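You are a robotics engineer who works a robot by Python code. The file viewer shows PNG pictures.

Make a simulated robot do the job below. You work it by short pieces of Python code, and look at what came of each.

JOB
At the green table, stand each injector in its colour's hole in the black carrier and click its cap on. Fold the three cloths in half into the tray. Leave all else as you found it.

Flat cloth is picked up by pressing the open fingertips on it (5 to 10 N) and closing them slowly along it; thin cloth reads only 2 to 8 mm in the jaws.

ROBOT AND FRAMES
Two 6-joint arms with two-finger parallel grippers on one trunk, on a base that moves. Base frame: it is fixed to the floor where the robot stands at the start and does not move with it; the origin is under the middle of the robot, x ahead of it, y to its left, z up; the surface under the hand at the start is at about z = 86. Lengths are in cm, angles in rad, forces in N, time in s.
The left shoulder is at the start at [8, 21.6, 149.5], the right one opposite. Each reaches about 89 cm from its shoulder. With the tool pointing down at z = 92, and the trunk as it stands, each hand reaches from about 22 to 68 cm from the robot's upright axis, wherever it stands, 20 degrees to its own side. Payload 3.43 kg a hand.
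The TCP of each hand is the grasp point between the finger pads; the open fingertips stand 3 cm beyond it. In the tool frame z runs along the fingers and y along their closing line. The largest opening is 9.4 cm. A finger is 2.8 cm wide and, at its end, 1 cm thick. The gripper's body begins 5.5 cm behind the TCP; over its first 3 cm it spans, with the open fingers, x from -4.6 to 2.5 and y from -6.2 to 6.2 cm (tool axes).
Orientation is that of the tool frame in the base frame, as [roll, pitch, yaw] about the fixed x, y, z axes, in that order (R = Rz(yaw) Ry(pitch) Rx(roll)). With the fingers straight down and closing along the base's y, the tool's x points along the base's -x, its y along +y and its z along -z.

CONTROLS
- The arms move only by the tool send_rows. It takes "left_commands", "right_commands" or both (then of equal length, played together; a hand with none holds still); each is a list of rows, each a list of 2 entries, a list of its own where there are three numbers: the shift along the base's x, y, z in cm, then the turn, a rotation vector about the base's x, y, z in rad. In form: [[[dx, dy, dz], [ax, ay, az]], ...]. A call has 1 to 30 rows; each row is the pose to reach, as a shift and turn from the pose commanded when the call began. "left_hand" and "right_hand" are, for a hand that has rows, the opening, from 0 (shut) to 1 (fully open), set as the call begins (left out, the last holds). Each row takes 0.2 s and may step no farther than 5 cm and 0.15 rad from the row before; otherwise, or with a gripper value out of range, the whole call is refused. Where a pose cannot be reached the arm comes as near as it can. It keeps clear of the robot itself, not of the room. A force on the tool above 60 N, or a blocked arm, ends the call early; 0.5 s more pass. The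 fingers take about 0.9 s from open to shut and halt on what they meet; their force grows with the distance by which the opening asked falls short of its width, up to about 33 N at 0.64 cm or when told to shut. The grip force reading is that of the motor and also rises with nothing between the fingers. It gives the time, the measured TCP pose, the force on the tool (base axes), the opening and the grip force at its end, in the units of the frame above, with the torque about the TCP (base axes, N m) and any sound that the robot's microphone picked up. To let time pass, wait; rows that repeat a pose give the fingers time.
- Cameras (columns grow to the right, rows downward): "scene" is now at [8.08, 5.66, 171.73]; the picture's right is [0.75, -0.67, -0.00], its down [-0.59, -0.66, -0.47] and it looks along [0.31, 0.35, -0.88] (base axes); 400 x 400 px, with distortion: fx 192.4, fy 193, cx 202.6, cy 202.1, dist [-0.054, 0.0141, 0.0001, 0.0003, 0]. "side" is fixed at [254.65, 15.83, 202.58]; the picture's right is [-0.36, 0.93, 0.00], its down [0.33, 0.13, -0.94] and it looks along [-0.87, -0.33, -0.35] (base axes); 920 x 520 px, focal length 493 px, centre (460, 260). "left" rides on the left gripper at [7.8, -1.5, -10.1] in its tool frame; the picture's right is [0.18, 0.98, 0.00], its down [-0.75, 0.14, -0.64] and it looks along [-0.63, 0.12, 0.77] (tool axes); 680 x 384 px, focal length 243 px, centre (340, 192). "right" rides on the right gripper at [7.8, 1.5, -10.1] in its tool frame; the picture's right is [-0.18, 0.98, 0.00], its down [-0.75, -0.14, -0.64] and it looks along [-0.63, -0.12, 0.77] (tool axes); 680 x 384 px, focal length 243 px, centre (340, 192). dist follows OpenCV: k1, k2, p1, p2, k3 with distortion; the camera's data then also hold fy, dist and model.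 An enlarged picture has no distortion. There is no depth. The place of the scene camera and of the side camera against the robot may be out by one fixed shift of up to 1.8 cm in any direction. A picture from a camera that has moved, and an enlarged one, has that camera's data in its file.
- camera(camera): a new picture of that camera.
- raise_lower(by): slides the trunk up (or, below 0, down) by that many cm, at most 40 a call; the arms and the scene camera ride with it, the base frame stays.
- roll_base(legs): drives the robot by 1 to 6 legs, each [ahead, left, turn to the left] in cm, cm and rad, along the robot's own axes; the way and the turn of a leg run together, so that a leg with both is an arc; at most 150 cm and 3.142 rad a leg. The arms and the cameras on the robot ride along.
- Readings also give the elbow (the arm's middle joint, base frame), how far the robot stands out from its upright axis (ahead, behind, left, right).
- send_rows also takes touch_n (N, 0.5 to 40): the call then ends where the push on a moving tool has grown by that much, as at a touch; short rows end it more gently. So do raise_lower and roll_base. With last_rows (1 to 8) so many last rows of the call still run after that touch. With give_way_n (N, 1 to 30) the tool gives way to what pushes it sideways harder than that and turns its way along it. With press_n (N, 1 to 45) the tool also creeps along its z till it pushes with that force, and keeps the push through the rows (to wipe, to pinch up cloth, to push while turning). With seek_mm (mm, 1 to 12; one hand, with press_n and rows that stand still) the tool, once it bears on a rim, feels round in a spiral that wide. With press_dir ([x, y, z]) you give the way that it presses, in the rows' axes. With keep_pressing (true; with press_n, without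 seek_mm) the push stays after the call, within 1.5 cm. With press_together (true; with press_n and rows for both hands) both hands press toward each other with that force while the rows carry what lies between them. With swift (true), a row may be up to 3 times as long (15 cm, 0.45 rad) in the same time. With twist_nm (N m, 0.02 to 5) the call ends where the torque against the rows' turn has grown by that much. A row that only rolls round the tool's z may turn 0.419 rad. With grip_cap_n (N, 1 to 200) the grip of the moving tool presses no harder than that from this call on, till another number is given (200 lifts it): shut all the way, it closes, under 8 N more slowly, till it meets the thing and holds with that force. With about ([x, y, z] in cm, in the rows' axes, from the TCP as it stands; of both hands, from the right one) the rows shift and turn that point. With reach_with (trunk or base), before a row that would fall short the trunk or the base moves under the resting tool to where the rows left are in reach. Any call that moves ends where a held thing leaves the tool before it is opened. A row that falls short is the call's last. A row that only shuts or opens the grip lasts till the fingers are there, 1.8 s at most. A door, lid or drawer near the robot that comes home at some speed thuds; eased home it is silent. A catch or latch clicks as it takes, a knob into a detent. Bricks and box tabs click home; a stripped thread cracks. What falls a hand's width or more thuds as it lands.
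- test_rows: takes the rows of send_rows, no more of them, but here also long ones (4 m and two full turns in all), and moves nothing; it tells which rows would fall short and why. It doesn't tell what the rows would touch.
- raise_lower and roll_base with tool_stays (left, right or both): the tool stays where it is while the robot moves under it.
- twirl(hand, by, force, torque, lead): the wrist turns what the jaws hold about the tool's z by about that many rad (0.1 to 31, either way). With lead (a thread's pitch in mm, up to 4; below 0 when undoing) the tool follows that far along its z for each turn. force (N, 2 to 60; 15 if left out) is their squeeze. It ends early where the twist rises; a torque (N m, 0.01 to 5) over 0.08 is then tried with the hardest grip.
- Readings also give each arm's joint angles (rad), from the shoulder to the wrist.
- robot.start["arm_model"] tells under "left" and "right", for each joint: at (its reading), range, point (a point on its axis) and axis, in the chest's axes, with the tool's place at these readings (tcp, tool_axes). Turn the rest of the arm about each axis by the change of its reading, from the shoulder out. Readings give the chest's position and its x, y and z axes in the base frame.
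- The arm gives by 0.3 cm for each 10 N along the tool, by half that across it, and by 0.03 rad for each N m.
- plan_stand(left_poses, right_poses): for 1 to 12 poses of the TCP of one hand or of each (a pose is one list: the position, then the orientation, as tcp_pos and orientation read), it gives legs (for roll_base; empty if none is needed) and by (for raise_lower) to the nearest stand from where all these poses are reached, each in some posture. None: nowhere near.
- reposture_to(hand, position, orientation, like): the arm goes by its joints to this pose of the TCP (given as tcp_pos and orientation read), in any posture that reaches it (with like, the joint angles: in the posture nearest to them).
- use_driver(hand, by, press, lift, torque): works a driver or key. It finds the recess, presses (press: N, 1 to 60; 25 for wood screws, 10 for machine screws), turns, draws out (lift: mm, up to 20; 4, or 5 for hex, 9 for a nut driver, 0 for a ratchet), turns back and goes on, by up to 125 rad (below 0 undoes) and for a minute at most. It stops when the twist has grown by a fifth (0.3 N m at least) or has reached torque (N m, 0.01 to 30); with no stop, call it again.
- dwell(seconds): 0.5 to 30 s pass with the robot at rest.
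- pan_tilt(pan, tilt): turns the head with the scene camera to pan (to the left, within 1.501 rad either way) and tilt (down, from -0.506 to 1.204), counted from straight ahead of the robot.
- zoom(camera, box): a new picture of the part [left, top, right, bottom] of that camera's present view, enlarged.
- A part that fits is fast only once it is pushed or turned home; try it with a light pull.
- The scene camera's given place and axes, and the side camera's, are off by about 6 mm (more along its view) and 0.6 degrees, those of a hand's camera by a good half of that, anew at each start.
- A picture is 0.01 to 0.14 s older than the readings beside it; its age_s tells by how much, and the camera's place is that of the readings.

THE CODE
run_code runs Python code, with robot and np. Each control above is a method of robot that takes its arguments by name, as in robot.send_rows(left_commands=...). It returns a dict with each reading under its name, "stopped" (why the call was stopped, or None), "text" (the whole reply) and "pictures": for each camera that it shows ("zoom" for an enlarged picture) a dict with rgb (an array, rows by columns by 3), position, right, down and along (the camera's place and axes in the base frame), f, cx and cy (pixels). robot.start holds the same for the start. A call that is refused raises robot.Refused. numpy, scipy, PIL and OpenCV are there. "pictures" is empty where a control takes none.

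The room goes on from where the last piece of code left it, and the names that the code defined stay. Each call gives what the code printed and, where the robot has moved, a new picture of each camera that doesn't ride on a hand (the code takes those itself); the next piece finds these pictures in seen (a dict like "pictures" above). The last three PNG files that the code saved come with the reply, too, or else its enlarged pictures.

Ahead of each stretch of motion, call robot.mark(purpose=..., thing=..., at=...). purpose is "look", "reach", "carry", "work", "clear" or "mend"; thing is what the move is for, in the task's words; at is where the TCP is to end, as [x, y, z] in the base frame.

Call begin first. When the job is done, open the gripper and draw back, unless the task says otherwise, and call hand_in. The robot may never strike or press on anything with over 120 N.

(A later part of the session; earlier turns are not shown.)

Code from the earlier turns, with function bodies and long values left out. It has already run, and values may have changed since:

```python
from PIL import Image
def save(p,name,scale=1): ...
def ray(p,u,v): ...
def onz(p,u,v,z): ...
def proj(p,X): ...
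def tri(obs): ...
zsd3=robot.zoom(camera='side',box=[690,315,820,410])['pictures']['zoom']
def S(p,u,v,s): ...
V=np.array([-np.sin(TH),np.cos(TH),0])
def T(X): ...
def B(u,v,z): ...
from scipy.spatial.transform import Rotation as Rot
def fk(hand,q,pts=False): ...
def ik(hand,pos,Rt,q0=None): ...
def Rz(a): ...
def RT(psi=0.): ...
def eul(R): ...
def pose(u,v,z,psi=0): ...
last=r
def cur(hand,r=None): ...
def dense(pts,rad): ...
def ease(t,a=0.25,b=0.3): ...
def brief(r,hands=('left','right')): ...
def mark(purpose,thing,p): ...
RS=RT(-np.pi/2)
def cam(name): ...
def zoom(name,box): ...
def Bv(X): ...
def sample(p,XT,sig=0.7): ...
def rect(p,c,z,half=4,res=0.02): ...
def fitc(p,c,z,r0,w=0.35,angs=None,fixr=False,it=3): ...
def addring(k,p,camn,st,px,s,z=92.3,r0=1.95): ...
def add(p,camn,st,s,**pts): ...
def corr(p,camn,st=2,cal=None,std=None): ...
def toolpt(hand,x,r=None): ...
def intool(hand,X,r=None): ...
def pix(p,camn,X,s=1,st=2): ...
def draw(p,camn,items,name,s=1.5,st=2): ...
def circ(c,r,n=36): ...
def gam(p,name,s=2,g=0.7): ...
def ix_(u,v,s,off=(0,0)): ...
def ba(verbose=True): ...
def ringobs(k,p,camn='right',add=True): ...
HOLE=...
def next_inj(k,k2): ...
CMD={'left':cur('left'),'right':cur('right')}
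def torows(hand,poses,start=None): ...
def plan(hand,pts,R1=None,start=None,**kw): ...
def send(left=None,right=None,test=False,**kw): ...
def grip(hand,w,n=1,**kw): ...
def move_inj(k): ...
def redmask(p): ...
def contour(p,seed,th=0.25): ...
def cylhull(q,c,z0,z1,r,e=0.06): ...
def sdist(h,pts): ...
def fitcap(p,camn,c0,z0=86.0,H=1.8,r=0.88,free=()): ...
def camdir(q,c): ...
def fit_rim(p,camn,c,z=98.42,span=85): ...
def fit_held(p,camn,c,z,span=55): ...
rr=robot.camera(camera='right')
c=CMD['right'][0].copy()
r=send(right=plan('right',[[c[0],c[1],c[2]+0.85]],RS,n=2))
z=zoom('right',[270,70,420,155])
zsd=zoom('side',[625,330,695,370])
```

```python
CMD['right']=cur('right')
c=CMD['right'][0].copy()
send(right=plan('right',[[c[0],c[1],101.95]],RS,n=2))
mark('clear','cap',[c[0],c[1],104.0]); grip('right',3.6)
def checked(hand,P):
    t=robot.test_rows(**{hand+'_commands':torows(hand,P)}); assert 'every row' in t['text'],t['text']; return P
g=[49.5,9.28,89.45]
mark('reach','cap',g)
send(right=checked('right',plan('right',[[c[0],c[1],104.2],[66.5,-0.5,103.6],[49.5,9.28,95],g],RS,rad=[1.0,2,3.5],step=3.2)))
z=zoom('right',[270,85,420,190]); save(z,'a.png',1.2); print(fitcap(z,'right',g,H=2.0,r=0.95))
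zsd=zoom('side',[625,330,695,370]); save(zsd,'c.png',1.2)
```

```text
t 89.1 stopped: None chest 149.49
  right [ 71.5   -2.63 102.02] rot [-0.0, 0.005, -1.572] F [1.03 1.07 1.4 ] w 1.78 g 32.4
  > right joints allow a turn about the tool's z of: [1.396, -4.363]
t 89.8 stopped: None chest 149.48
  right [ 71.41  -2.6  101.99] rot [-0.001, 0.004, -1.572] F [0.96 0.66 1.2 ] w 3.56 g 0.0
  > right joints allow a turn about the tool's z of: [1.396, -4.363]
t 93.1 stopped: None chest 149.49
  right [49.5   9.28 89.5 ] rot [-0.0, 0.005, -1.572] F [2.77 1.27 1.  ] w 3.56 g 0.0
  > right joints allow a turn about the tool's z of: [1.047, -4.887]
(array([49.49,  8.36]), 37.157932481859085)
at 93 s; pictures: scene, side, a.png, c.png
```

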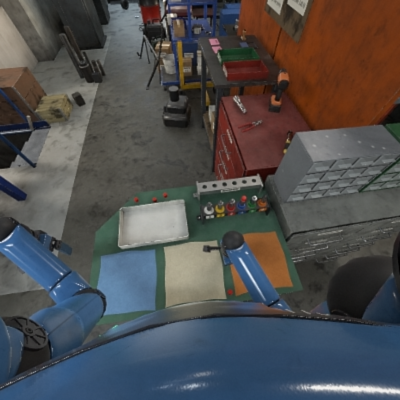

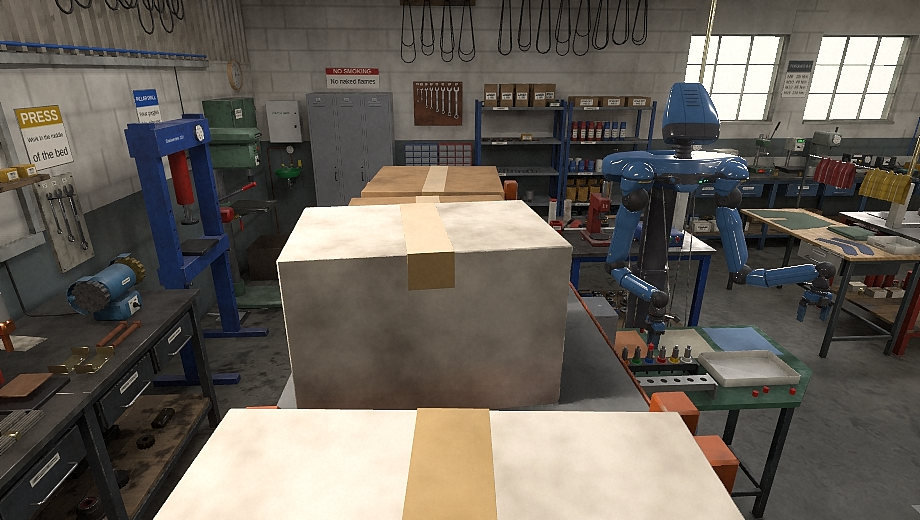

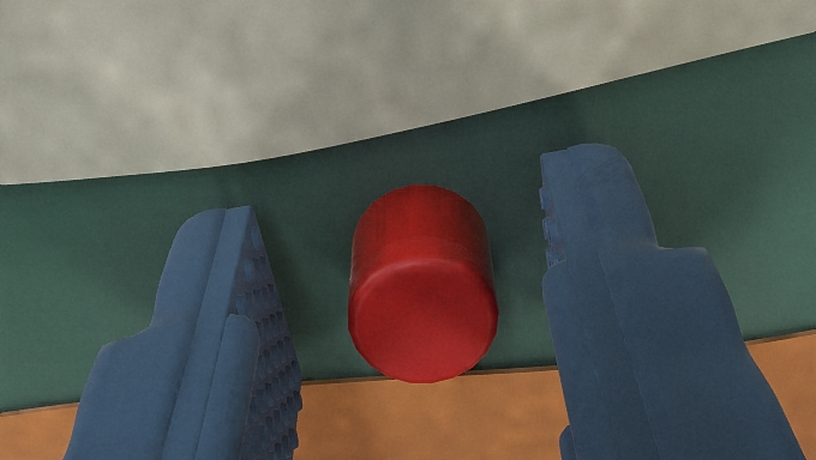

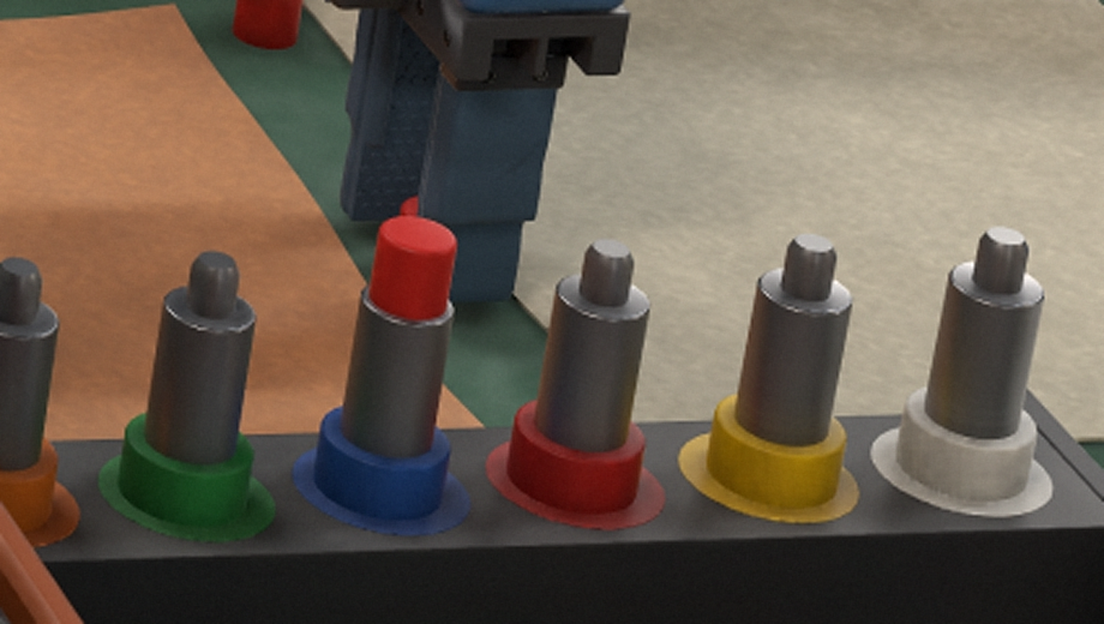

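```python
ZB={'right':[270,70,420,155],'left':[260,70,410,155]}
def cap_on(hand,k,R,zg,via,rad,offz=0.0,off=(0,0),pdir=None,hovz=14.45):
    # zg: TCP height at which the cap stood on the table; off: cap axis minus TCP (u,v)
    h=np.array(HOLE[k])-np.array(off); hov=[h[0],h[1],zg+hovz]
    mark('carry','cap',hov)
    r=send(**{hand:checked(hand,plan(hand,via+[hov],R,rad=rad,step=3.2))}); assert r['stopped'] is None
    z=zoom(hand,ZB[hand]); p=cur(hand)[0]
    cc=fit_held(z,hand,p[:2]+np.array(off),86.0+p[2]-zg); cs=fit_rim(z,hand,HOLE[k]); d=cs[0]-cc[0]
    print('cap',cc,'stub',cs,'d',d)
    draw(z,hand,[circ([*cc[0],86+p[2]-zg],.95,18),circ([*cs[0],98.42],1.085,18)],'a.png',1.5)
    assert cc[1]>0.7 and cs[1]>0.5 and np.linalg.norm(d)<0.45
    return d
def press_cap(hand,k,R,zg,d,pdir=None):
    c=CMD[hand][0].copy(); e=np.array([c[0]+d[0],c[1]+d[1],zg+12.35])
    mark('work','cap',[e[0],e[1],zg+12.56])
    r=send(**{hand:plan(hand,[[e[0],e[1],c[2]-0.3],e],R,n=5,rad=0.3)},touch_n=8)
    assert cur(hand)[0][2]<zg+12.9,'rides on the stub'
    Rc=CMD[hand][1]
    kw={} if pdir is None else dict(press_dir=pdir)
    r=send(**{hand:[CMD[hand]]*5},press_n=22,**kw); snap='snap' in r['text'] or 'click' in r['text']
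    m=cur(hand)[0]; CMD[hand]=(np.array([e[0],e[1],m[2]-1.1]),Rc); zh=m[2]
    z0=zoom(hand,ZB[hand]); print('snap',snap,'home z',zh-zg)
    assert snap
    r=send(**{hand:plan(hand,[[e[0],e[1],zh+0.4]],R,n=3)}); p=cur(hand)[0]; CMD[hand]=(p.copy(),CMD[hand][1])
    z1=zoom(hand,ZB[hand])
    Image.fromarray(np.hstack([z0['rgb'][:,170:510],z1['rgb'][:,170:510]]).astype(np.uint8)).resize((1020,576)).save('b.png')
    a=fit_rim(z0,hand,HOLE[k],z=98.42,span=50); b=fit_rim(z1,hand,HOLE[k],z=98.42+p[2]-zh,span=50); print('lifted',p[2]-zh,'rim',a,b)
    return zh
r=grip('right',0); assert 1.6<r['right_grip_width']<2.0
zg=cur('right')[0][2]
z=zoom('right',ZB['right']); p=cur('right')[0]; cc=fit_held(z,'right',p,86.0); off=cc[0]-p[:2]; print(cc,off)
d=cap_on('right','green',RS,zg,[[49.5,9.28,95],[63.5,-4.5,102.9],[67.6,-7.4,104.0]],[3,3,2],off=off)
zh=press_cap('right','green',RS,zg,d)
zsd=zoom('side',[625,330,695,370]); save(zsd,'c.png',1.2)
```

```text
t 93.8 stopped: None chest 149.48
  right [49.52  9.29 89.55] rot [-0.0, 0.005, -1.572] F [3.43 0.31 2.2 ] w 1.78 g 32.9
  > right joints allow a turn about the tool's z of: [1.047, -4.887]
(array([49.48,  9.32]), 1.0) [-0.04  0.03]
t 97.3 stopped: None chest 149.48
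  right [ 71.48  -7.97 104.1 ] rot [-0.005, 0.005, -1.572] F [0.88 1.69 1.  ] w 1.78 g 32.9
  > right joints allow a turn about the tool's z of: [1.571, -4.363]
cap (array([71.44, -7.95]), 1.0) stub (array([71.4 , -7.86]), 0.9) d [-0.04  0.09]
t 98.7 stopped: None chest 149.5
  right [ 71.43  -7.84 102.22] rot [-0.004, 0.001, -1.572] F [-1.19 -0.45  4.6 ] w 1.78 g 33.1
  > right joints allow a turn about the tool's z of: [1.571, -4.363]
t 99.8 stopped: None chest 149.5
  right [ 71.42  -7.86 102.1 ] rot [-0.0, -0.006, -1.572] F [-0.71 -1.32 21.4 ] w 1.78 g 32.7
  > right joints allow a turn about the tool's z of: [1.571, -4.363]
  > heard: snap
snap True home z 12.549999999999997
t 100.8 stopped: None chest 149.47
  right [ 71.41  -7.85 102.46] rot [-0.003, -0.0, -1.572] F [ 1.75  2.17 -2.5 ] w 1.78 g 33.1
  > right joints allow a turn about the tool's z of: [1.571, -4.363]
lifted 0.35999999999999943 rim (array([71.4 , -7.85]), 0.8333333333333334) (array([71.38, -7.84]), 0.8666666666666667)
at 101 s; pictures: scene, side, a.png, b.png, c.png
```

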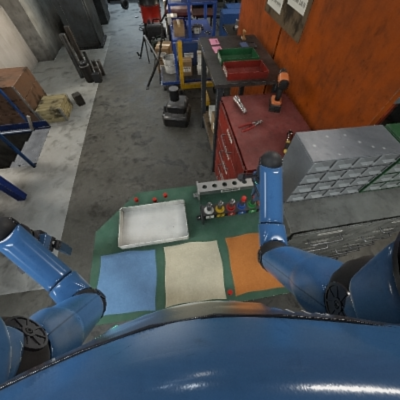

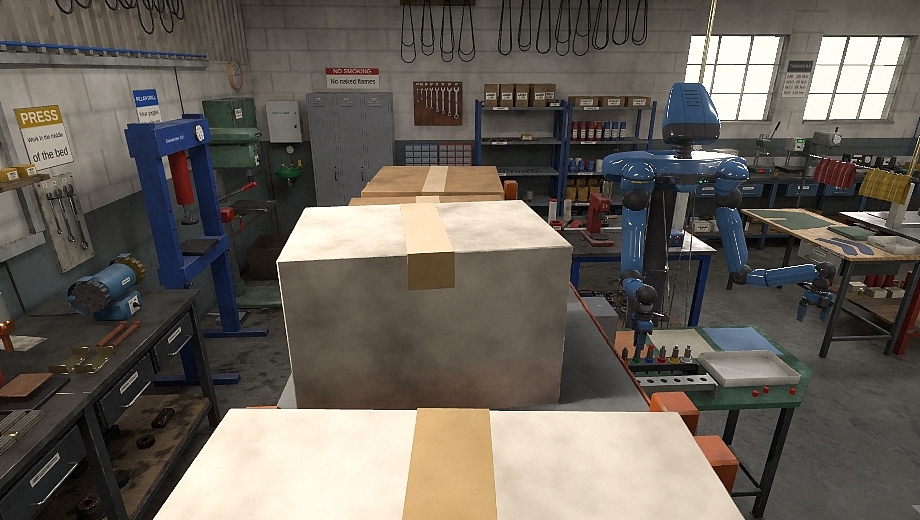

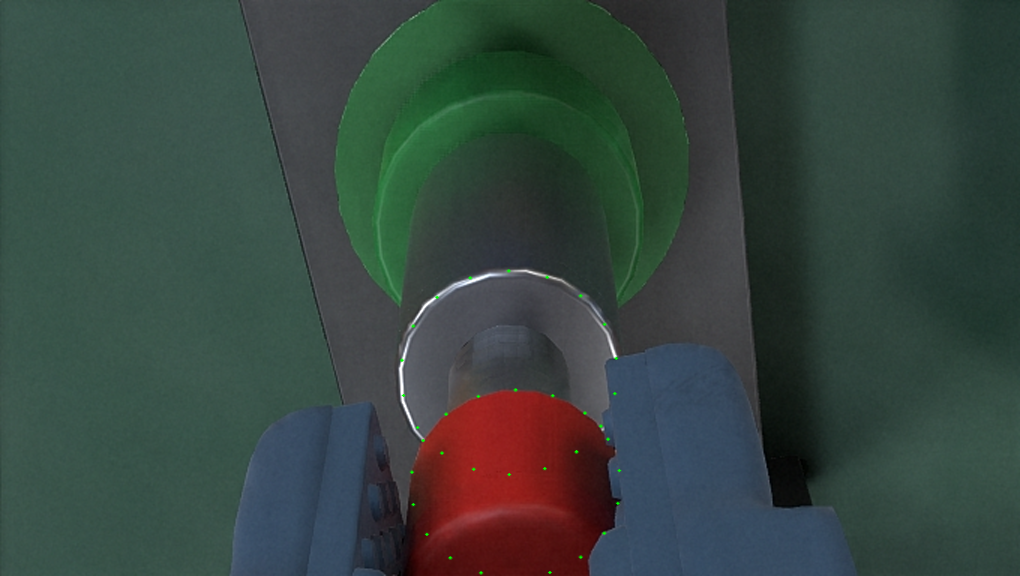

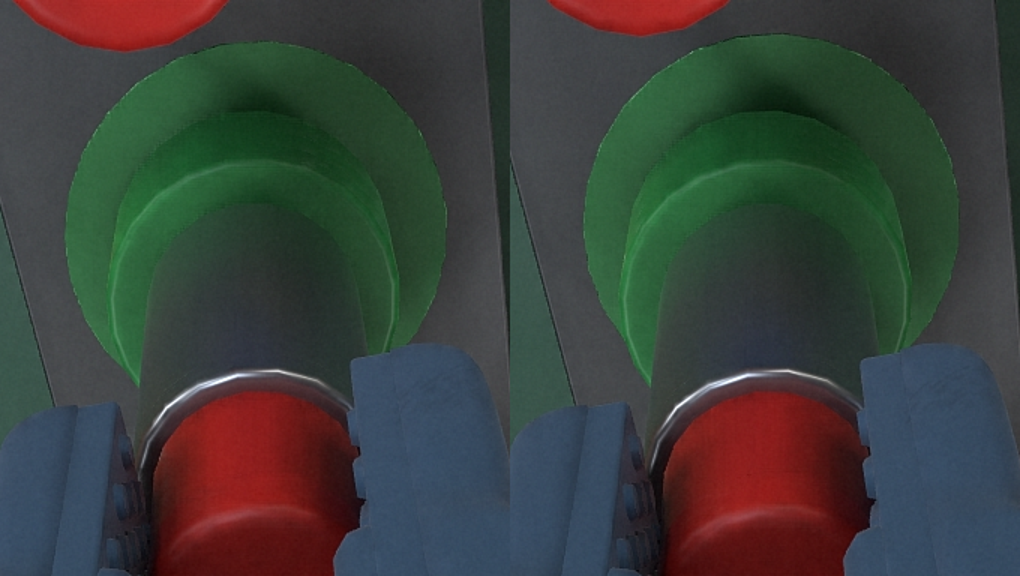

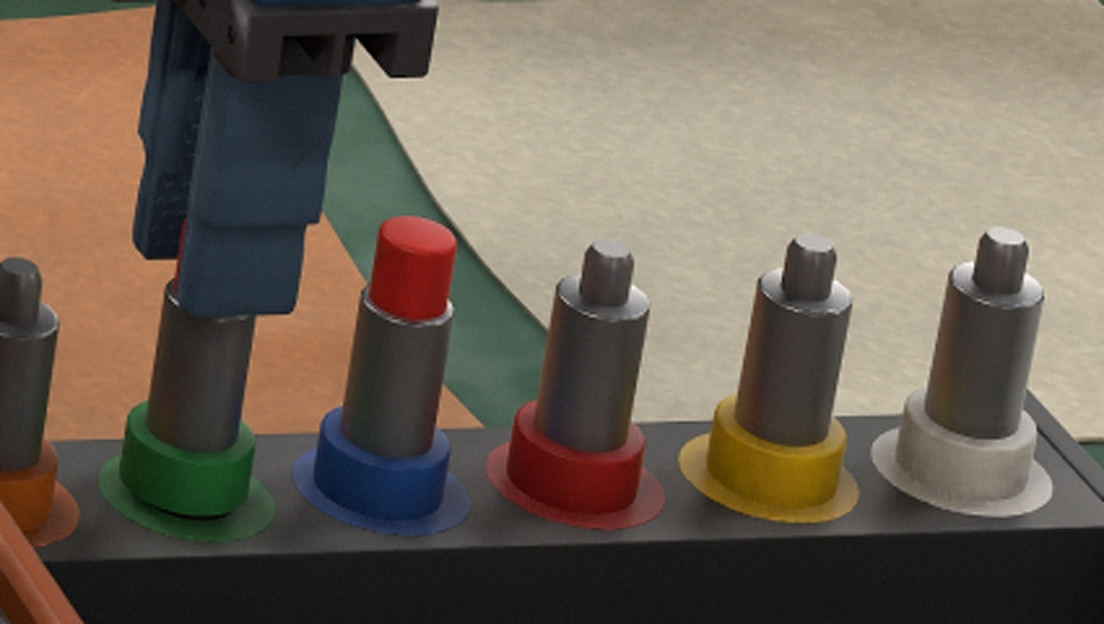

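```python
def seat(hand,zh,R):
    c=CMD[hand][0].copy()
    send(**{hand:plan(hand,[[c[0],c[1],zh-0.05]],R,n=2)})
    mark('clear','cap',[c[0],c[1],zh+2.2]); grip(hand,3.6); return c
g=[35.48,10.27,89.45]
c=CMD['right'][0].copy()
P=plan('right',[[c[0],c[1],104.2],[66.5,-6.5,103.6],[35.48,10.27,95],g],RS,rad=[1.0,2,3.5],step=3.4)
send(right=P,test=True)
def chestframe(pT,R):
    cp=np.array(last['chest position']); A=np.array(last['chest axes']); return A@(B(*pT)-cp),A@R
def armpts(hand,pT,R,q0=None):
    pc,Rc=chestframe(pT,R); q,e=ik(hand,pc,Rc,last[hand+'_joint angles'] if q0 is None else q0)
    _,_,P_=fk(hand,q,True); cp=np.array(last['chest position']); A=np.array(last['chest axes'])
    return q,e,T(P_@A+cp)
q,e,pts=armpts('right',np.array(g),RS); print(q,e,'elbow',pts[3],'wrist',pts[5])
print(np.array(last['chest axes']), armpts('right',*cur('right'))[0], last['right_joint angles'])
```

```text
every row is in reach
[-0.76 -0.66  0.    2.07 -0.   -1.42  2.32] 2.427079226773733e-14 elbow [ 13.03 -10.82 118.51] wrist [ 35.49  10.28 109.95]
[[ 0.91  0.41 -0.  ]
 [-0.41  0.91  0.  ]
 [ 0.    0.    1.  ]] [ 0.22  0.3   0.    1.6  -0.   -1.91  1.35] [0.222, 0.304, 0.0, 1.604, -0.002, -1.909, 1.347]
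at 101 s; pictures: scene, side
```

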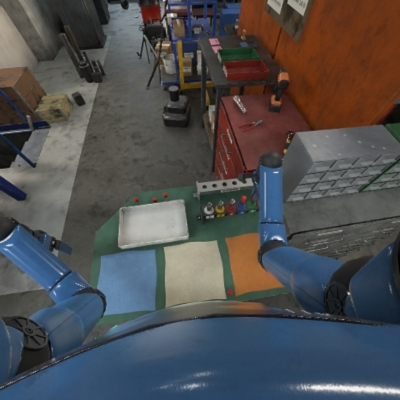

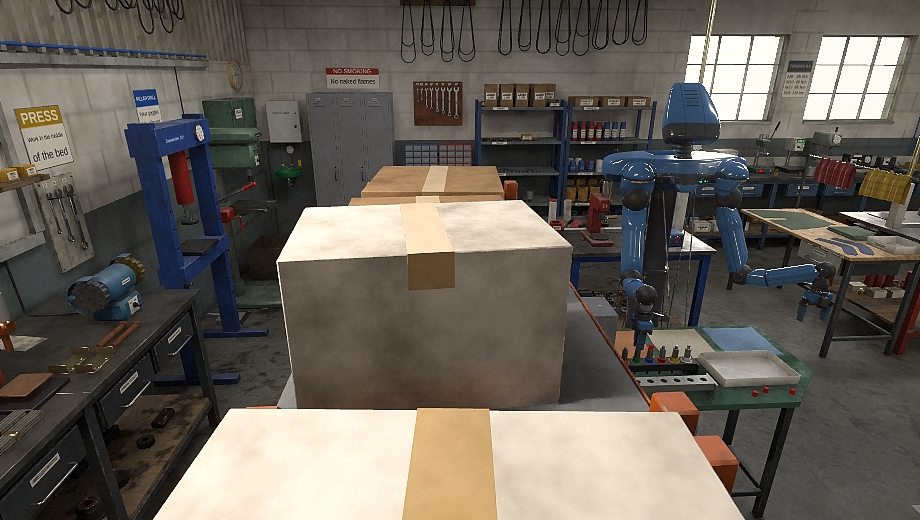

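```python
c=seat('right',zh,RS)
mark('reach','cap',g)
r=send(right=checked('right',plan('right',[[c[0],c[1],104.2],[66.5,-6.5,103.6],[35.48,10.27,95],g],RS,rad=[1.0,2,3.5],step=3.4))); assert r['stopped'] is None
z=zoom('right',ZB['right']); p=cur('right')[0]; cc=fit_held(z,'right',p,86.0); print(cc,cc[0]-p[:2]); assert cc[1]>0.7 and np.linalg.norm(cc[0]-p[:2])<0.4
r=grip('right',0); assert 1.6<r['right_grip_width']<2.0
zg=cur('right')[0][2]
z=zoom('right',ZB['right']); p=cur('right')[0]; cc=fit_held(z,'right',p,86.0); off=cc[0]-p[:2]; print(cc,off)
d=cap_on('right','orange',RS,zg,[[35.48,10.27,95],[62.5,-9.5,102.9],[67.6,-12.6,104.0]],[3,3,2],off=off)
zh=press_cap('right','orange',RS,zg,d)
zsd=zoom('side',[618,330,688,370]); save(zsd,'c.png',1.2)
```

```text
t 101.5 stopped: None chest 149.48
  right [ 71.45  -7.87 102.15] rot [-0.003, 0.003, -1.572] F [ 3.96  0.73 -1.4 ] w 1.78 g 32.8
  > right joints allow a turn about the tool's z of: [1.571, -4.363]
t 102.4 stopped: None chest 149.49
  right [ 71.41  -7.86 102.2 ] rot [-0.003, 0.003, -1.572] F [1.99 0.52 1.7 ] w 3.6 g 0.1
  > right joints allow a turn about the tool's z of: [1.571, -4.363]
t 106.5 stopped: None chest 149.49
  right [35.49 10.27 89.56] rot [-0.004, 0.004, -1.572] F [1.26 2.29 1.1 ] w 3.6 g 0.0
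  > right joints allow a turn about the tool's z of: [0.698, -0.698]
(array([35.69, 10.37]), 1.0) [0.2 0.1]
t 107.2 stopped: None chest 149.48
  right [35.47 10.3  89.59] rot [-0.004, 0.004, -1.572] F [1.93 2.31 0.7 ] w 1.75 g 32.6
  > right joints allow a turn about the tool's z of: [0.698, -0.698]
(array([35.39, 10.35]), 1.0) [-0.08  0.05]
t 111.7 stopped: None chest 149.48
  right [ 71.46 -13.15 104.16] rot [-0.006, 0.003, -1.572] F [ 0.03  0.31 -0.2 ] w 1.75 g 33.3
  > right joints allow a turn about the tool's z of: [1.745, -4.189]
cap (array([ 71.37, -13.12]), 1.0) stub (array([ 71.38, -13.05]), 0.95) d [0.01 0.07]
t 113.6 stopped: stopped in row 5 (right hand): the force on the tool changed by as much as was asked; the commanded pose now lies on the row's line, as far along as the tool got chest 149.48
  right [ 71.51 -13.1  102.31] rot [-0.006, 0.003, -1.572] F [2.18 1.65 3.7 ] w 1.75 g 33.2
  > right joints allow a turn about the tool's z of: [1.745, -4.189]
  > stopped in row 5 (right hand): the force on the tool changed by as much as was asked; the commanded pose now lies on the row's line, as far along as the tool got
t 114.8 stopped: None chest 149.5
  right [ 71.41 -13.07 102.14] rot [0.0, -0.005, -1.574] F [ 0.95  0.89 21.9 ] w 1.72 g 32.9
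  > right joints allow a turn about the tool's z of: [1.745, -4.189]
  > heard: snap
snap True home z 12.549999999999997
t 115.9 stopped: None chest 149.47
  right [ 71.47 -13.08 102.52] rot [-0.006, 0.003, -1.572] F [ 2.99  0.29 -2.1 ] w 1.72 g 32.9
  > right joints allow a turn about the tool's z of: [1.745, -4.189]
lifted 0.37999999999999545 rim (array([ 71.39, -13.06]), 0.8666666666666667) (array([ 71.41, -13.07]), 0.9666666666666667)
at 116 s; pictures: scene, side, a.png, b.png, c.png
```

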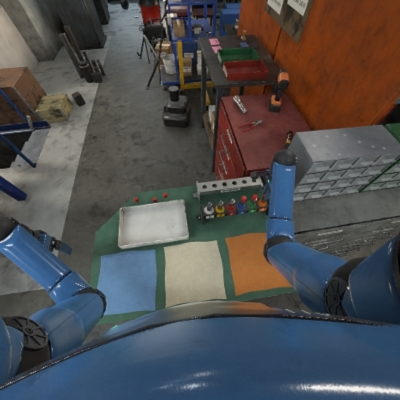

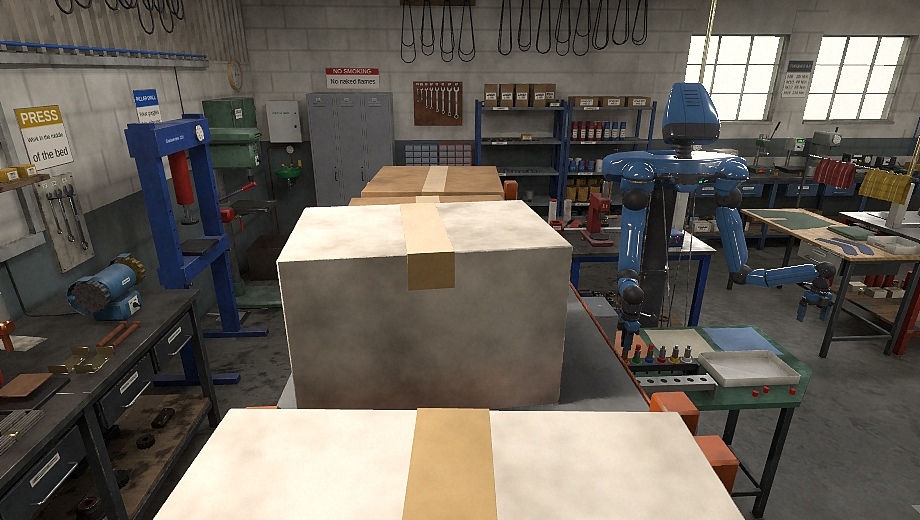

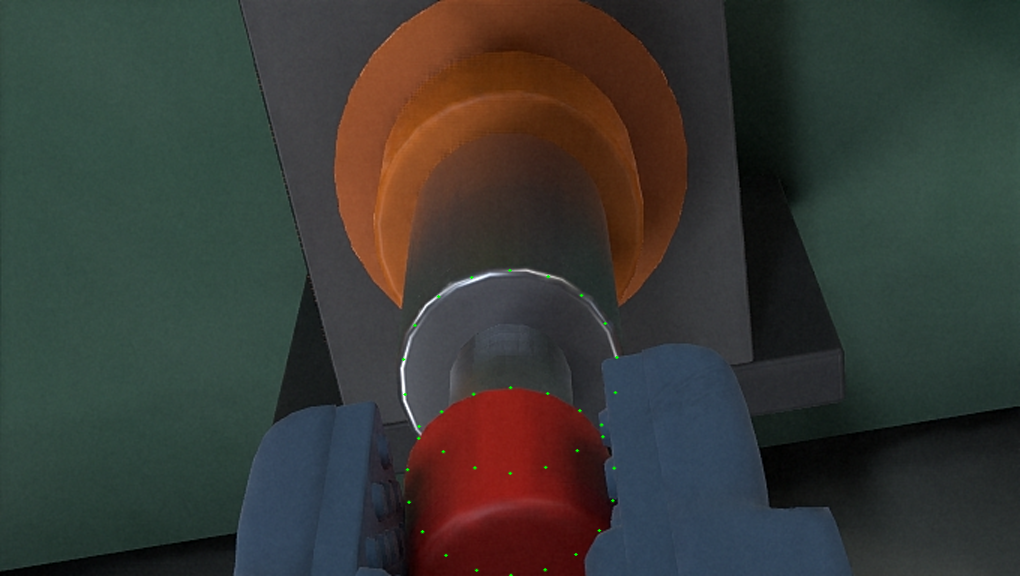

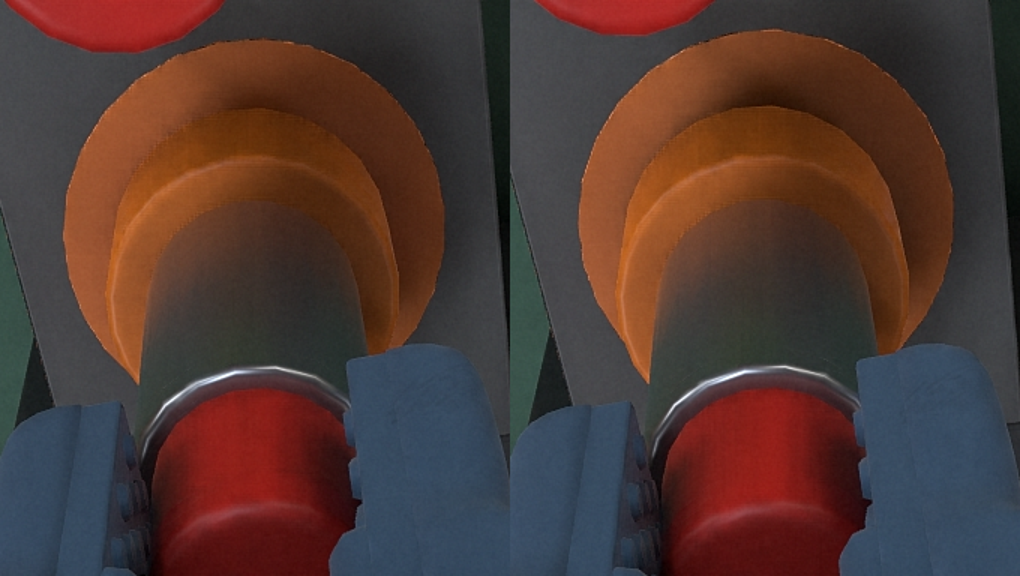

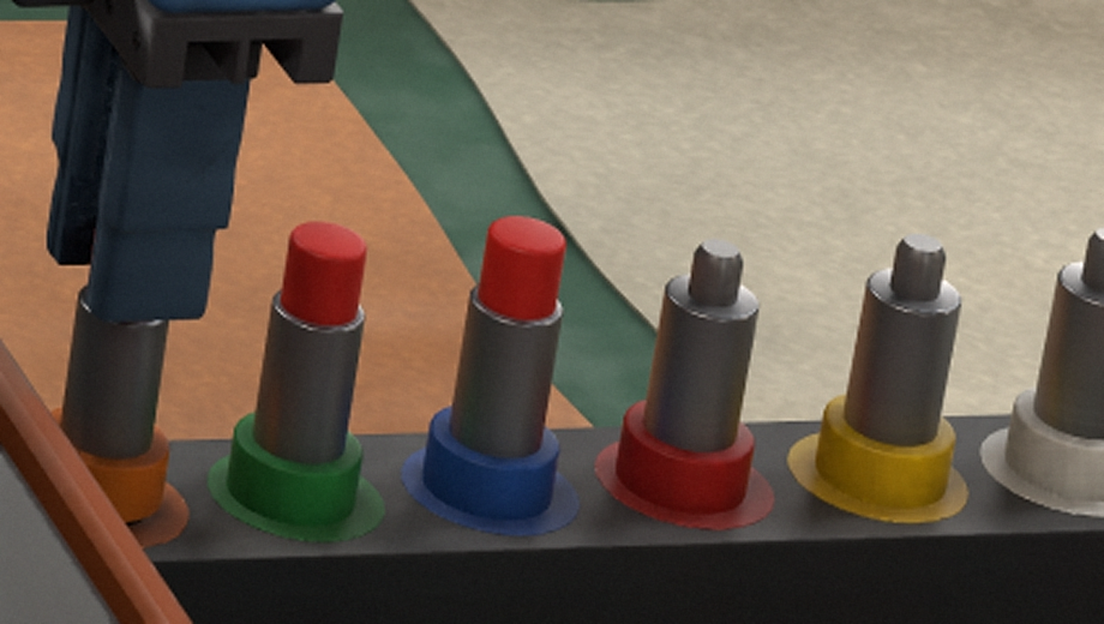

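```python
def Rtilt(psi,th): return Rot.from_rotvec(-th*V).as_matrix()@RT(psi)
RL=Rtilt(0,np.deg2rad(15)); print('tool z in table axes',T(RL[:,2]))
for nm,p in dict(F=(86.1,49.15,89.55),E=(84.45,39.4,89.55),D=(86.55,33.75,89.55),red=(70.85,2.6,101),redh=(70.85,2.6,104.2),whiteh=(70.85,13,104.2)).items():
    q,e,pts=armpts('left',np.array(p),RL); print(nm,q,round(e,2),'elbow',pts[3])
zs=zoom('scene',[105,180,205,280]); save(zs,'a.png',2.4)
zsT=zs
q=corr(zs,'scene'); Image.fromarray(rect(q,(71,40),89.55,(14,20),0.04)).save('b.png')
q=corr(zsd3,'side',-1); Image.fromarray(rect(q,(71,40),89.55,(14,20),0.04)).save('c.png')
```

```text
tool z in table axes [ 0.26 -0.   -0.97]
F [ 0.07  0.65  0.    0.6   0.02 -0.99 -0.08] 0.0 elbow [ 51.88  47.15 122.84]
E [-0.11  0.57  0.    0.75 -0.03 -1.06  0.13] 0.0 elbow [ 49.53  42.84 120.91]
D [-0.21  0.84  0.    0.22 -0.08 -0.8   0.26] 0.01 elbow [ 55.93  39.22 128.11]
red [-0.84  0.68  0.    0.91 -0.2  -1.42  0.85] 0.0 elbow [ 44.28  26.3  123.7 ]
redh [-0.84  0.68  0.    1.02 -0.19 -1.52  0.83] 0.0 elbow [ 44.2   26.39 123.57]
whiteh [-0.7   0.44  0.    1.42 -0.17 -1.66  0.67] 0.0 elbow [ 41.5   33.29 118.31]
at 116 s; pictures: a.png, b.png, c.png
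```

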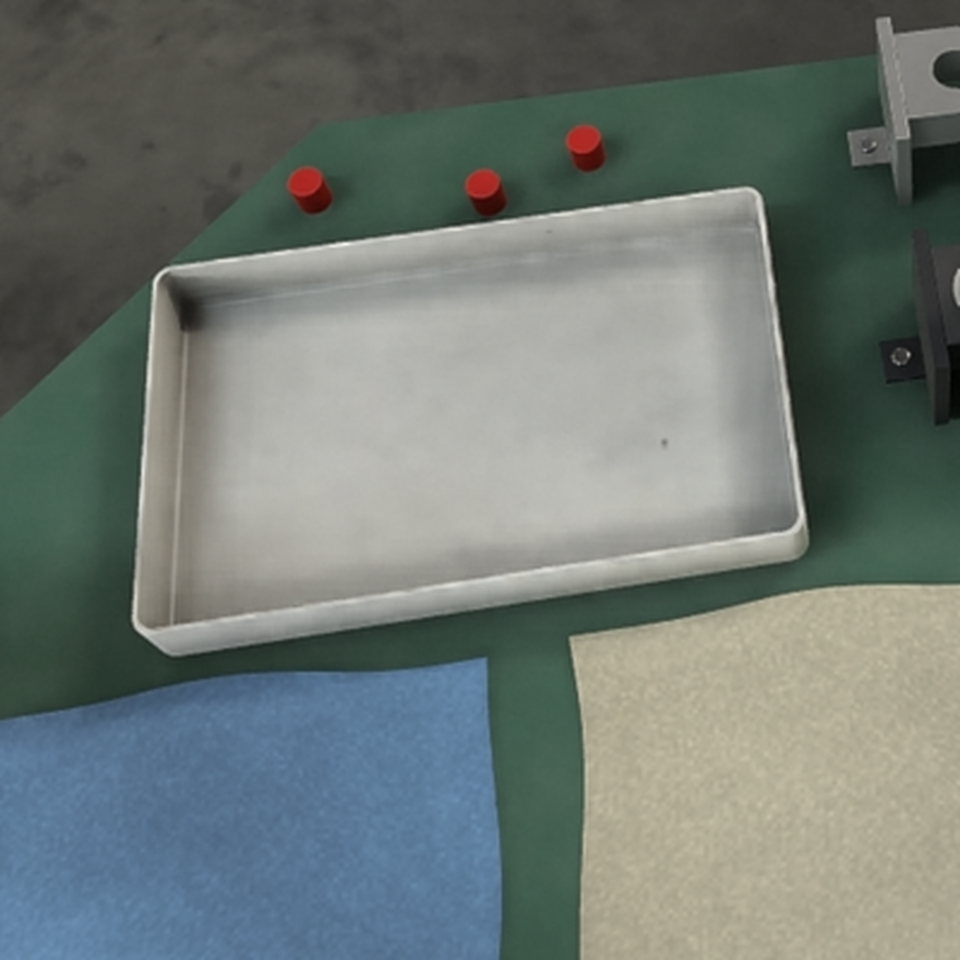

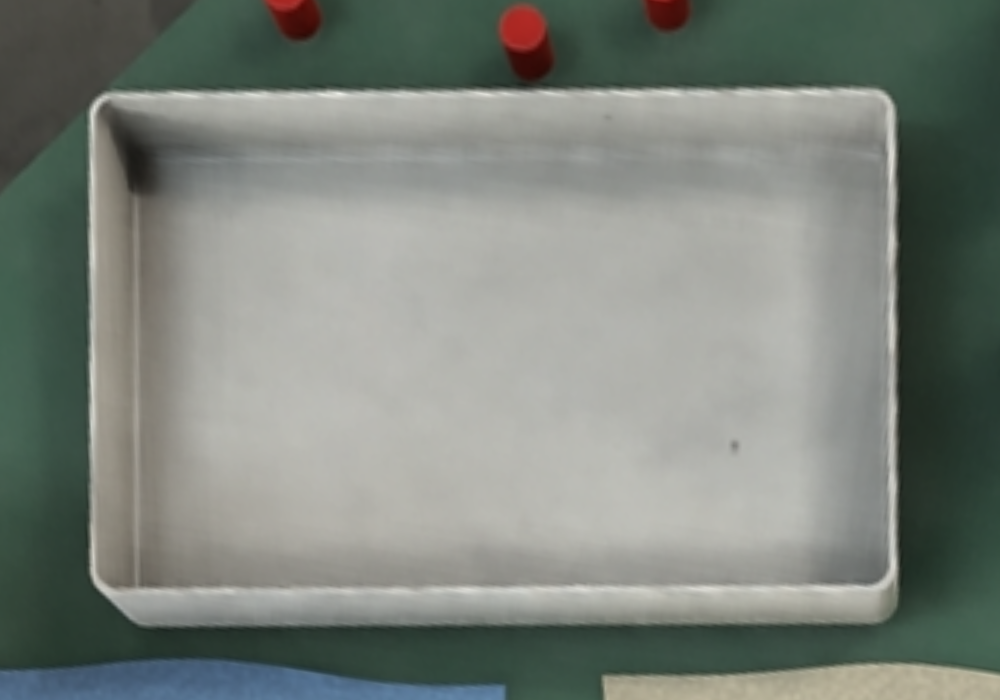

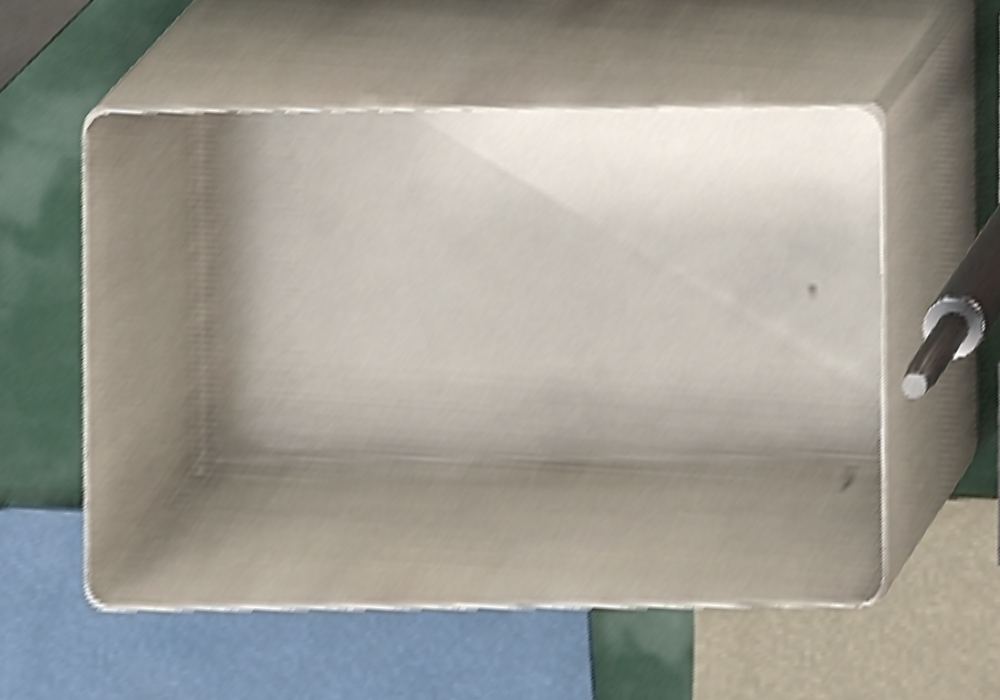

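```python
c=seat('right',zh,RS)
RL=Rtilt(0,np.deg2rad(18)); OFFL=np.array([0.73,0])
CAPS=dict(D=(87.15,33.8),E=(85.08,39.46),F=(86.77,49.18))
CMD['left']=cur('left')
hv=[CAPS['F'][0]-0.73,CAPS['F'][1],93.0]
PL=plan('left',[[84,51,100],hv],RL,rad=6,n=19)
PR=plan('right',[[c[0],c[1],104.3],[66.5,-13.3,103.7],[45.8,-14.3,97]],RS,rad=[1.0,3],n=19)
t=robot.test_rows(left_commands=torows('left',PL),right_commands=torows('right',PR)); print(t['text']); assert 'every row' in t['text']
mark('reach','cap',hv)
send(left=PL,right=PR,lh=3.8)
pl10=cam('left'); save(pl10,'a.png',1.5)
zl10=zoom('left',[260,60,430,190]); save(zl10,'b.png',1.5)
zsd10=zoom('side',[720,340,820,410]); save(zsd10,'c.png',1.3)
pr10=cam('right')
```

```text
t 116.4 stopped: None chest 149.49
  right [ 71.49 -13.13 102.16] rot [-0.006, 0.003, -1.572] F [-0.99  1.22  0.  ] w 1.72 g 32.6
  > right joints allow a turn about the tool's z of: [1.745, -4.189]
t 117.2 stopped: None chest 149.49
  right [ 71.5  -13.11 102.27] rot [-0.004, 0.001, -1.572] F [-0.41  0.07  1.2 ] w 3.63 g 0.0
  > right joints allow a turn about the tool's z of: [1.745, -4.189]
right hand would fall short: row 18, 19 (row 18: the arm would meet the robot's body; short by 0.9 cm and 0.0 rad; the last pose is in reach with the trunk moved by -5.0 cm; with reach_with the robot looks for a place from which the rows are in reach)
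Traceback (most recent call last):
  File "code38", line 9, in <module>
    t=robot.test_rows(left_commands=torows('left',PL),right_commands=torows('right',PR)); print(t['text']); assert 'every row' in t['text']
                                                                                                                   ^^^^^^^^^^^^^^^^^^^^^^^^
AssertionError
at 117 s; pictures: scene, side
```

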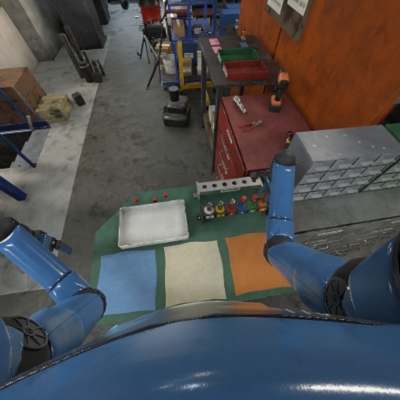

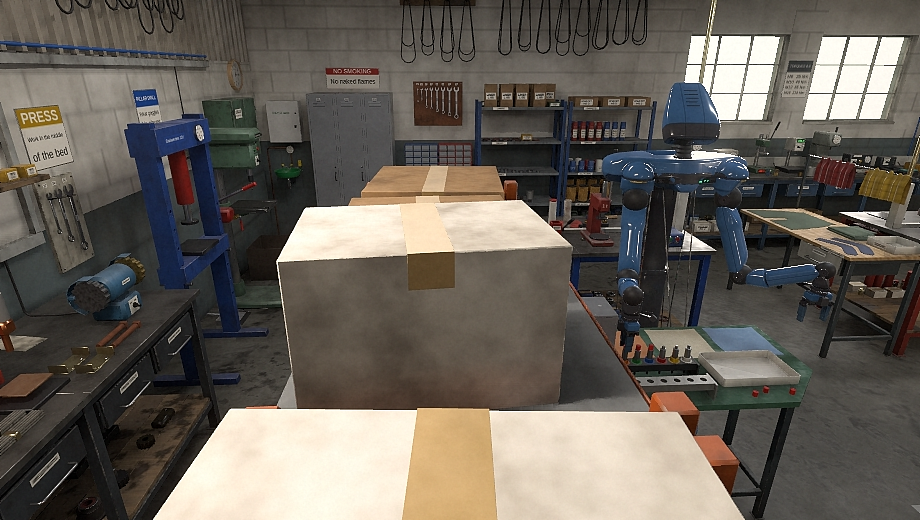

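```python
PR=plan('right',[[c[0],c[1],104.3],[66.5,-13.3,103.7],[52,-14.0,98]],RS,rad=[1.0,3],n=19)
t=robot.test_rows(left_commands=torows('left',PL),right_commands=torows('right',PR)); print(t['text']); assert 'every row' in t['text']
mark('reach','cap',hv)
send(left=PL,right=PR,lh=3.8)
pl10=cam('left'); save(pl10,'a.png',1.5)
zl10=zoom('left',[260,60,430,190]); save(zl10,'b.png',1.5)
zsd10=zoom('side',[720,340,820,410]); save(zsd10,'c.png',1.3)
pr10=cam('right')
```

```text
every row is in reach
t 121.4 stopped: None chest 149.48
  left [86.09 49.21 93.05] rot [-0.003, -0.309, 0.003] F [-0.08  0.8  -1.6 ] w 3.76 g 0.1
  right [ 52.04 -14.01  98.1 ] rot [-0.004, 0.001, -1.572] F [ 0.44  0.24 -0.3 ] w 3.63 g 0.1
  > left joints allow a turn about the tool's z of: [2.793, -2.967]
  > right joints allow a turn about the tool's z of: [1.92, -3.84]
at 122 s; pictures: scene, side, a.png, b.png, c.png
```

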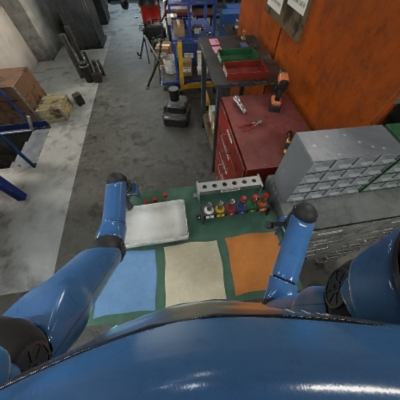

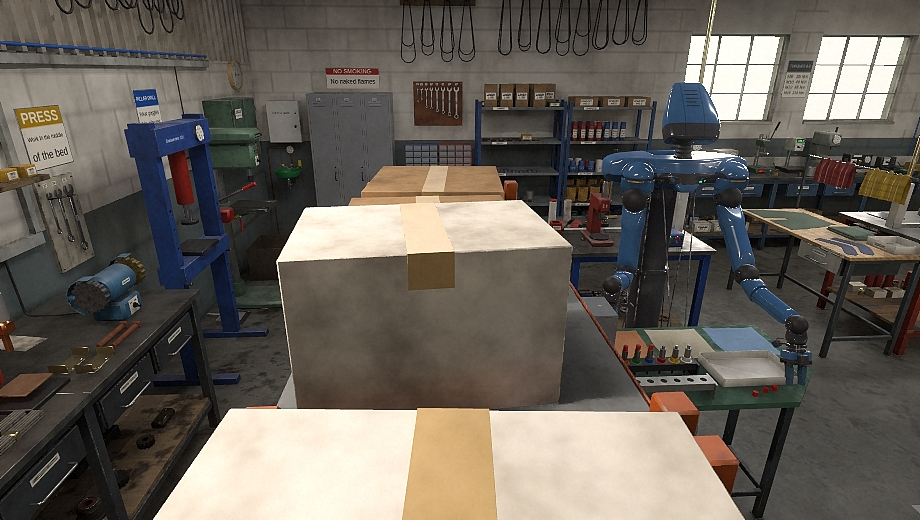

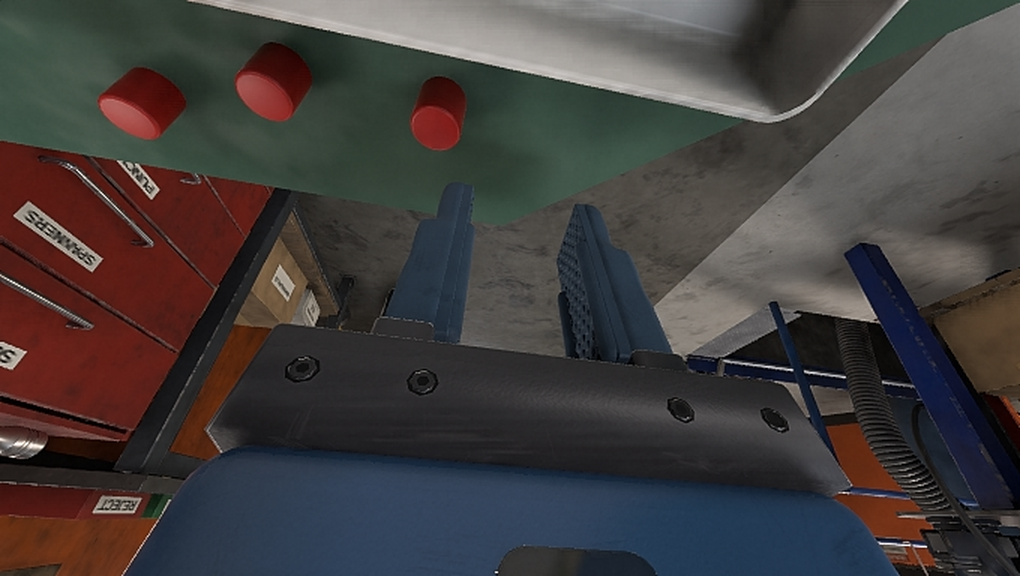

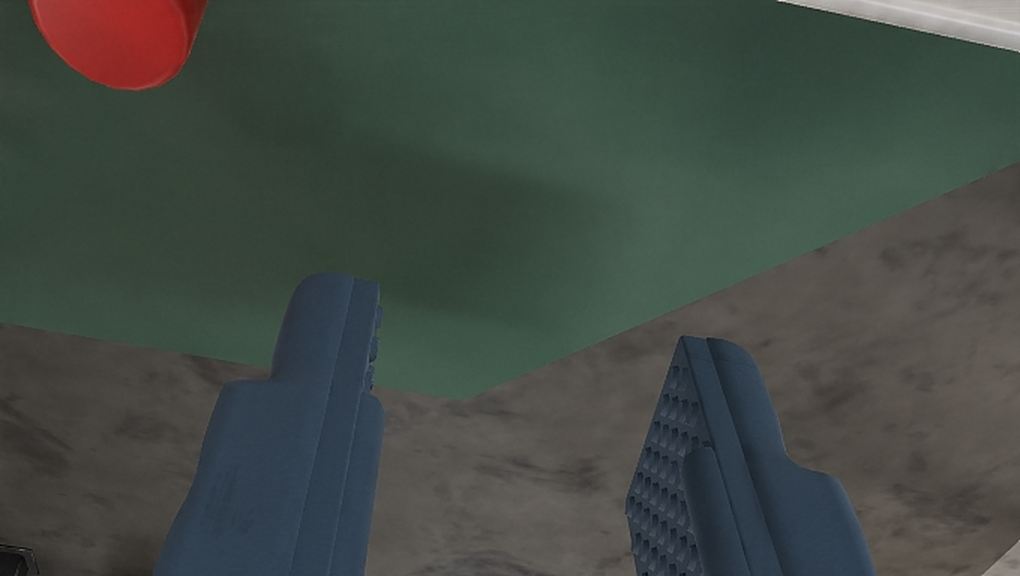

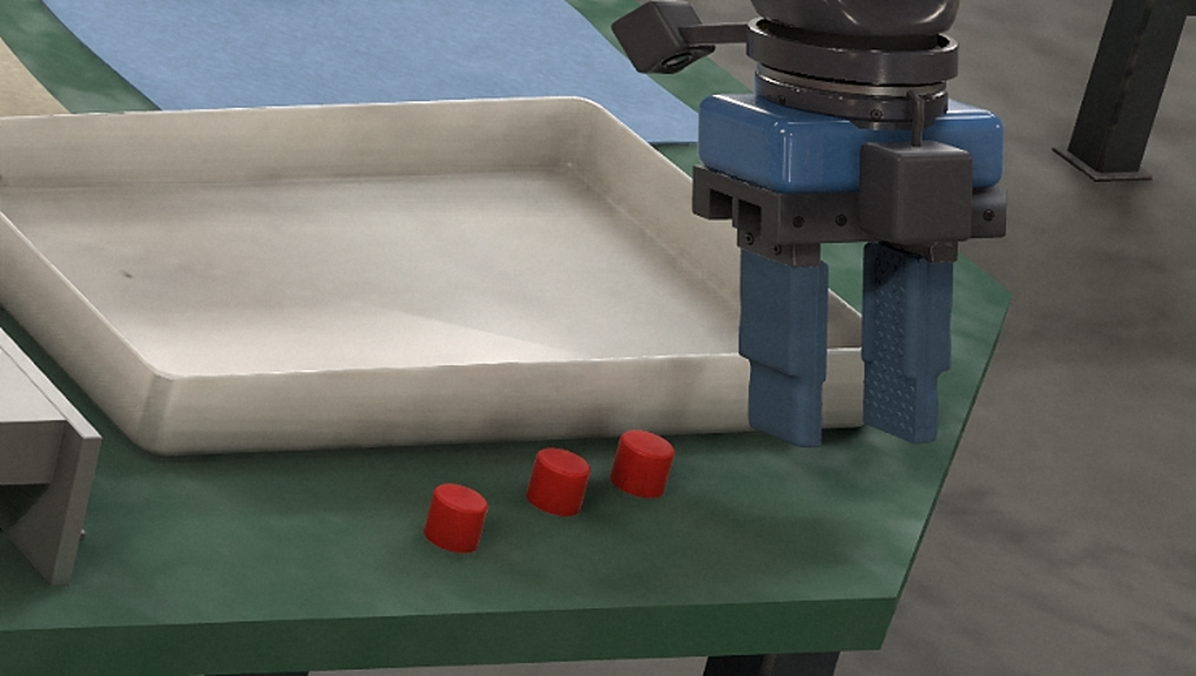

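```python
zl11=zoom('left',[50,10,330,168]); save(zl11,'a.png',1.5)
res={}
for k,px in dict(D=(457,515),E=(560,480),F=(645,462)).items():
    c0=T(onz(corr(zsd10,'side'),*ix_(*px,1.3),87.0))
    s=fitcap(zsd10,'side',c0,H=2.0,r=0.95); 
    try: l=fitcap(zl11,'left',s[0],H=2.0,r=0.95); l2=fitcap(zl11,'left',s[0],H=2.0,r=0.95,free=('z0',))
    except Exception as e: l=l2=None
    print(k,'side',s,'left',l,l2); res[k]=(s[0],l[0])
zs=zoom('scene',[85,160,295,330]); save(zs,'b.png',2.4)
print(last['text'])
```

```text
D side (array([87.29, 33.68]), 0.539354423561512) left (array([87.09, 33.79]), 0.4025477201810355) (array([87.13, 33.73, 85.94]), 0.3188967871798624)
E side (array([85.2 , 39.37]), 0.6418489008786721) left (array([85.02, 39.41]), 0.8582119165802746) (array([85.03, 39.4 , 85.98]), 0.8465367872543943)
F side (array([84.24, 43.58]), 0.6608711431459193) left (array([84.06, 43.61]), 1.697489574058479) (array([84.11, 43.59, 85.93]), 1.5942257548912133)
clock: 121.4
left_tcp_pos: [58.07, 80.38, 93.05]
left_orientation: [-3.138, 0.309, -2.712]
left_ft_force: [-0.4, 0.7, -1.6]
left_torque: [-0.12, -0.2, 0.23]
left_grip_width: 3.76
left_grasp_force: 0.1
left_joint angles: [0.075, 0.541, 0.0, 0.902, 0.026, -1.134, -0.077]
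left_elbow: [25.1, 63.0, 120.3]
right_tcp_pos: [53.18, 8.74, 98.1]
right_orientation: [-3.138, 0.002, 1.995]
right_ft_force: [0.3, 0.4, -0.3]
right_torque: [0.16, 0.0, 0.05]
right_grip_width: 3.63
right_grasp_force: 0.1
right_joint angles: [0.572, -0.145, 0.0, 2.005, -0.003, -1.862, 0.997]
right_elbow: [22.1, 13.5, 113.1]
left joints allow a turn about the tool's z of: [2.793, -2.967]
right joints allow a turn about the tool's z of: [1.92, -3.84]
trunk travel left (down, up): [-82.7, 1.3]
robot x, y, heading: [7.69, 29.48, 0.423]
stands out: [70.0, 39.0, 38.0, 43.0]
chest position: [7.5, 29.65, 149.48]
chest axes: [[0.9118, 0.4106, -0.0003], [-0.4106, 0.9118, 0.0], [0.0003, 0.0001, 1.0]]
head pan, tilt: [-0.152, 1.049]
at 122 s; pictures: a.png, b.png
```

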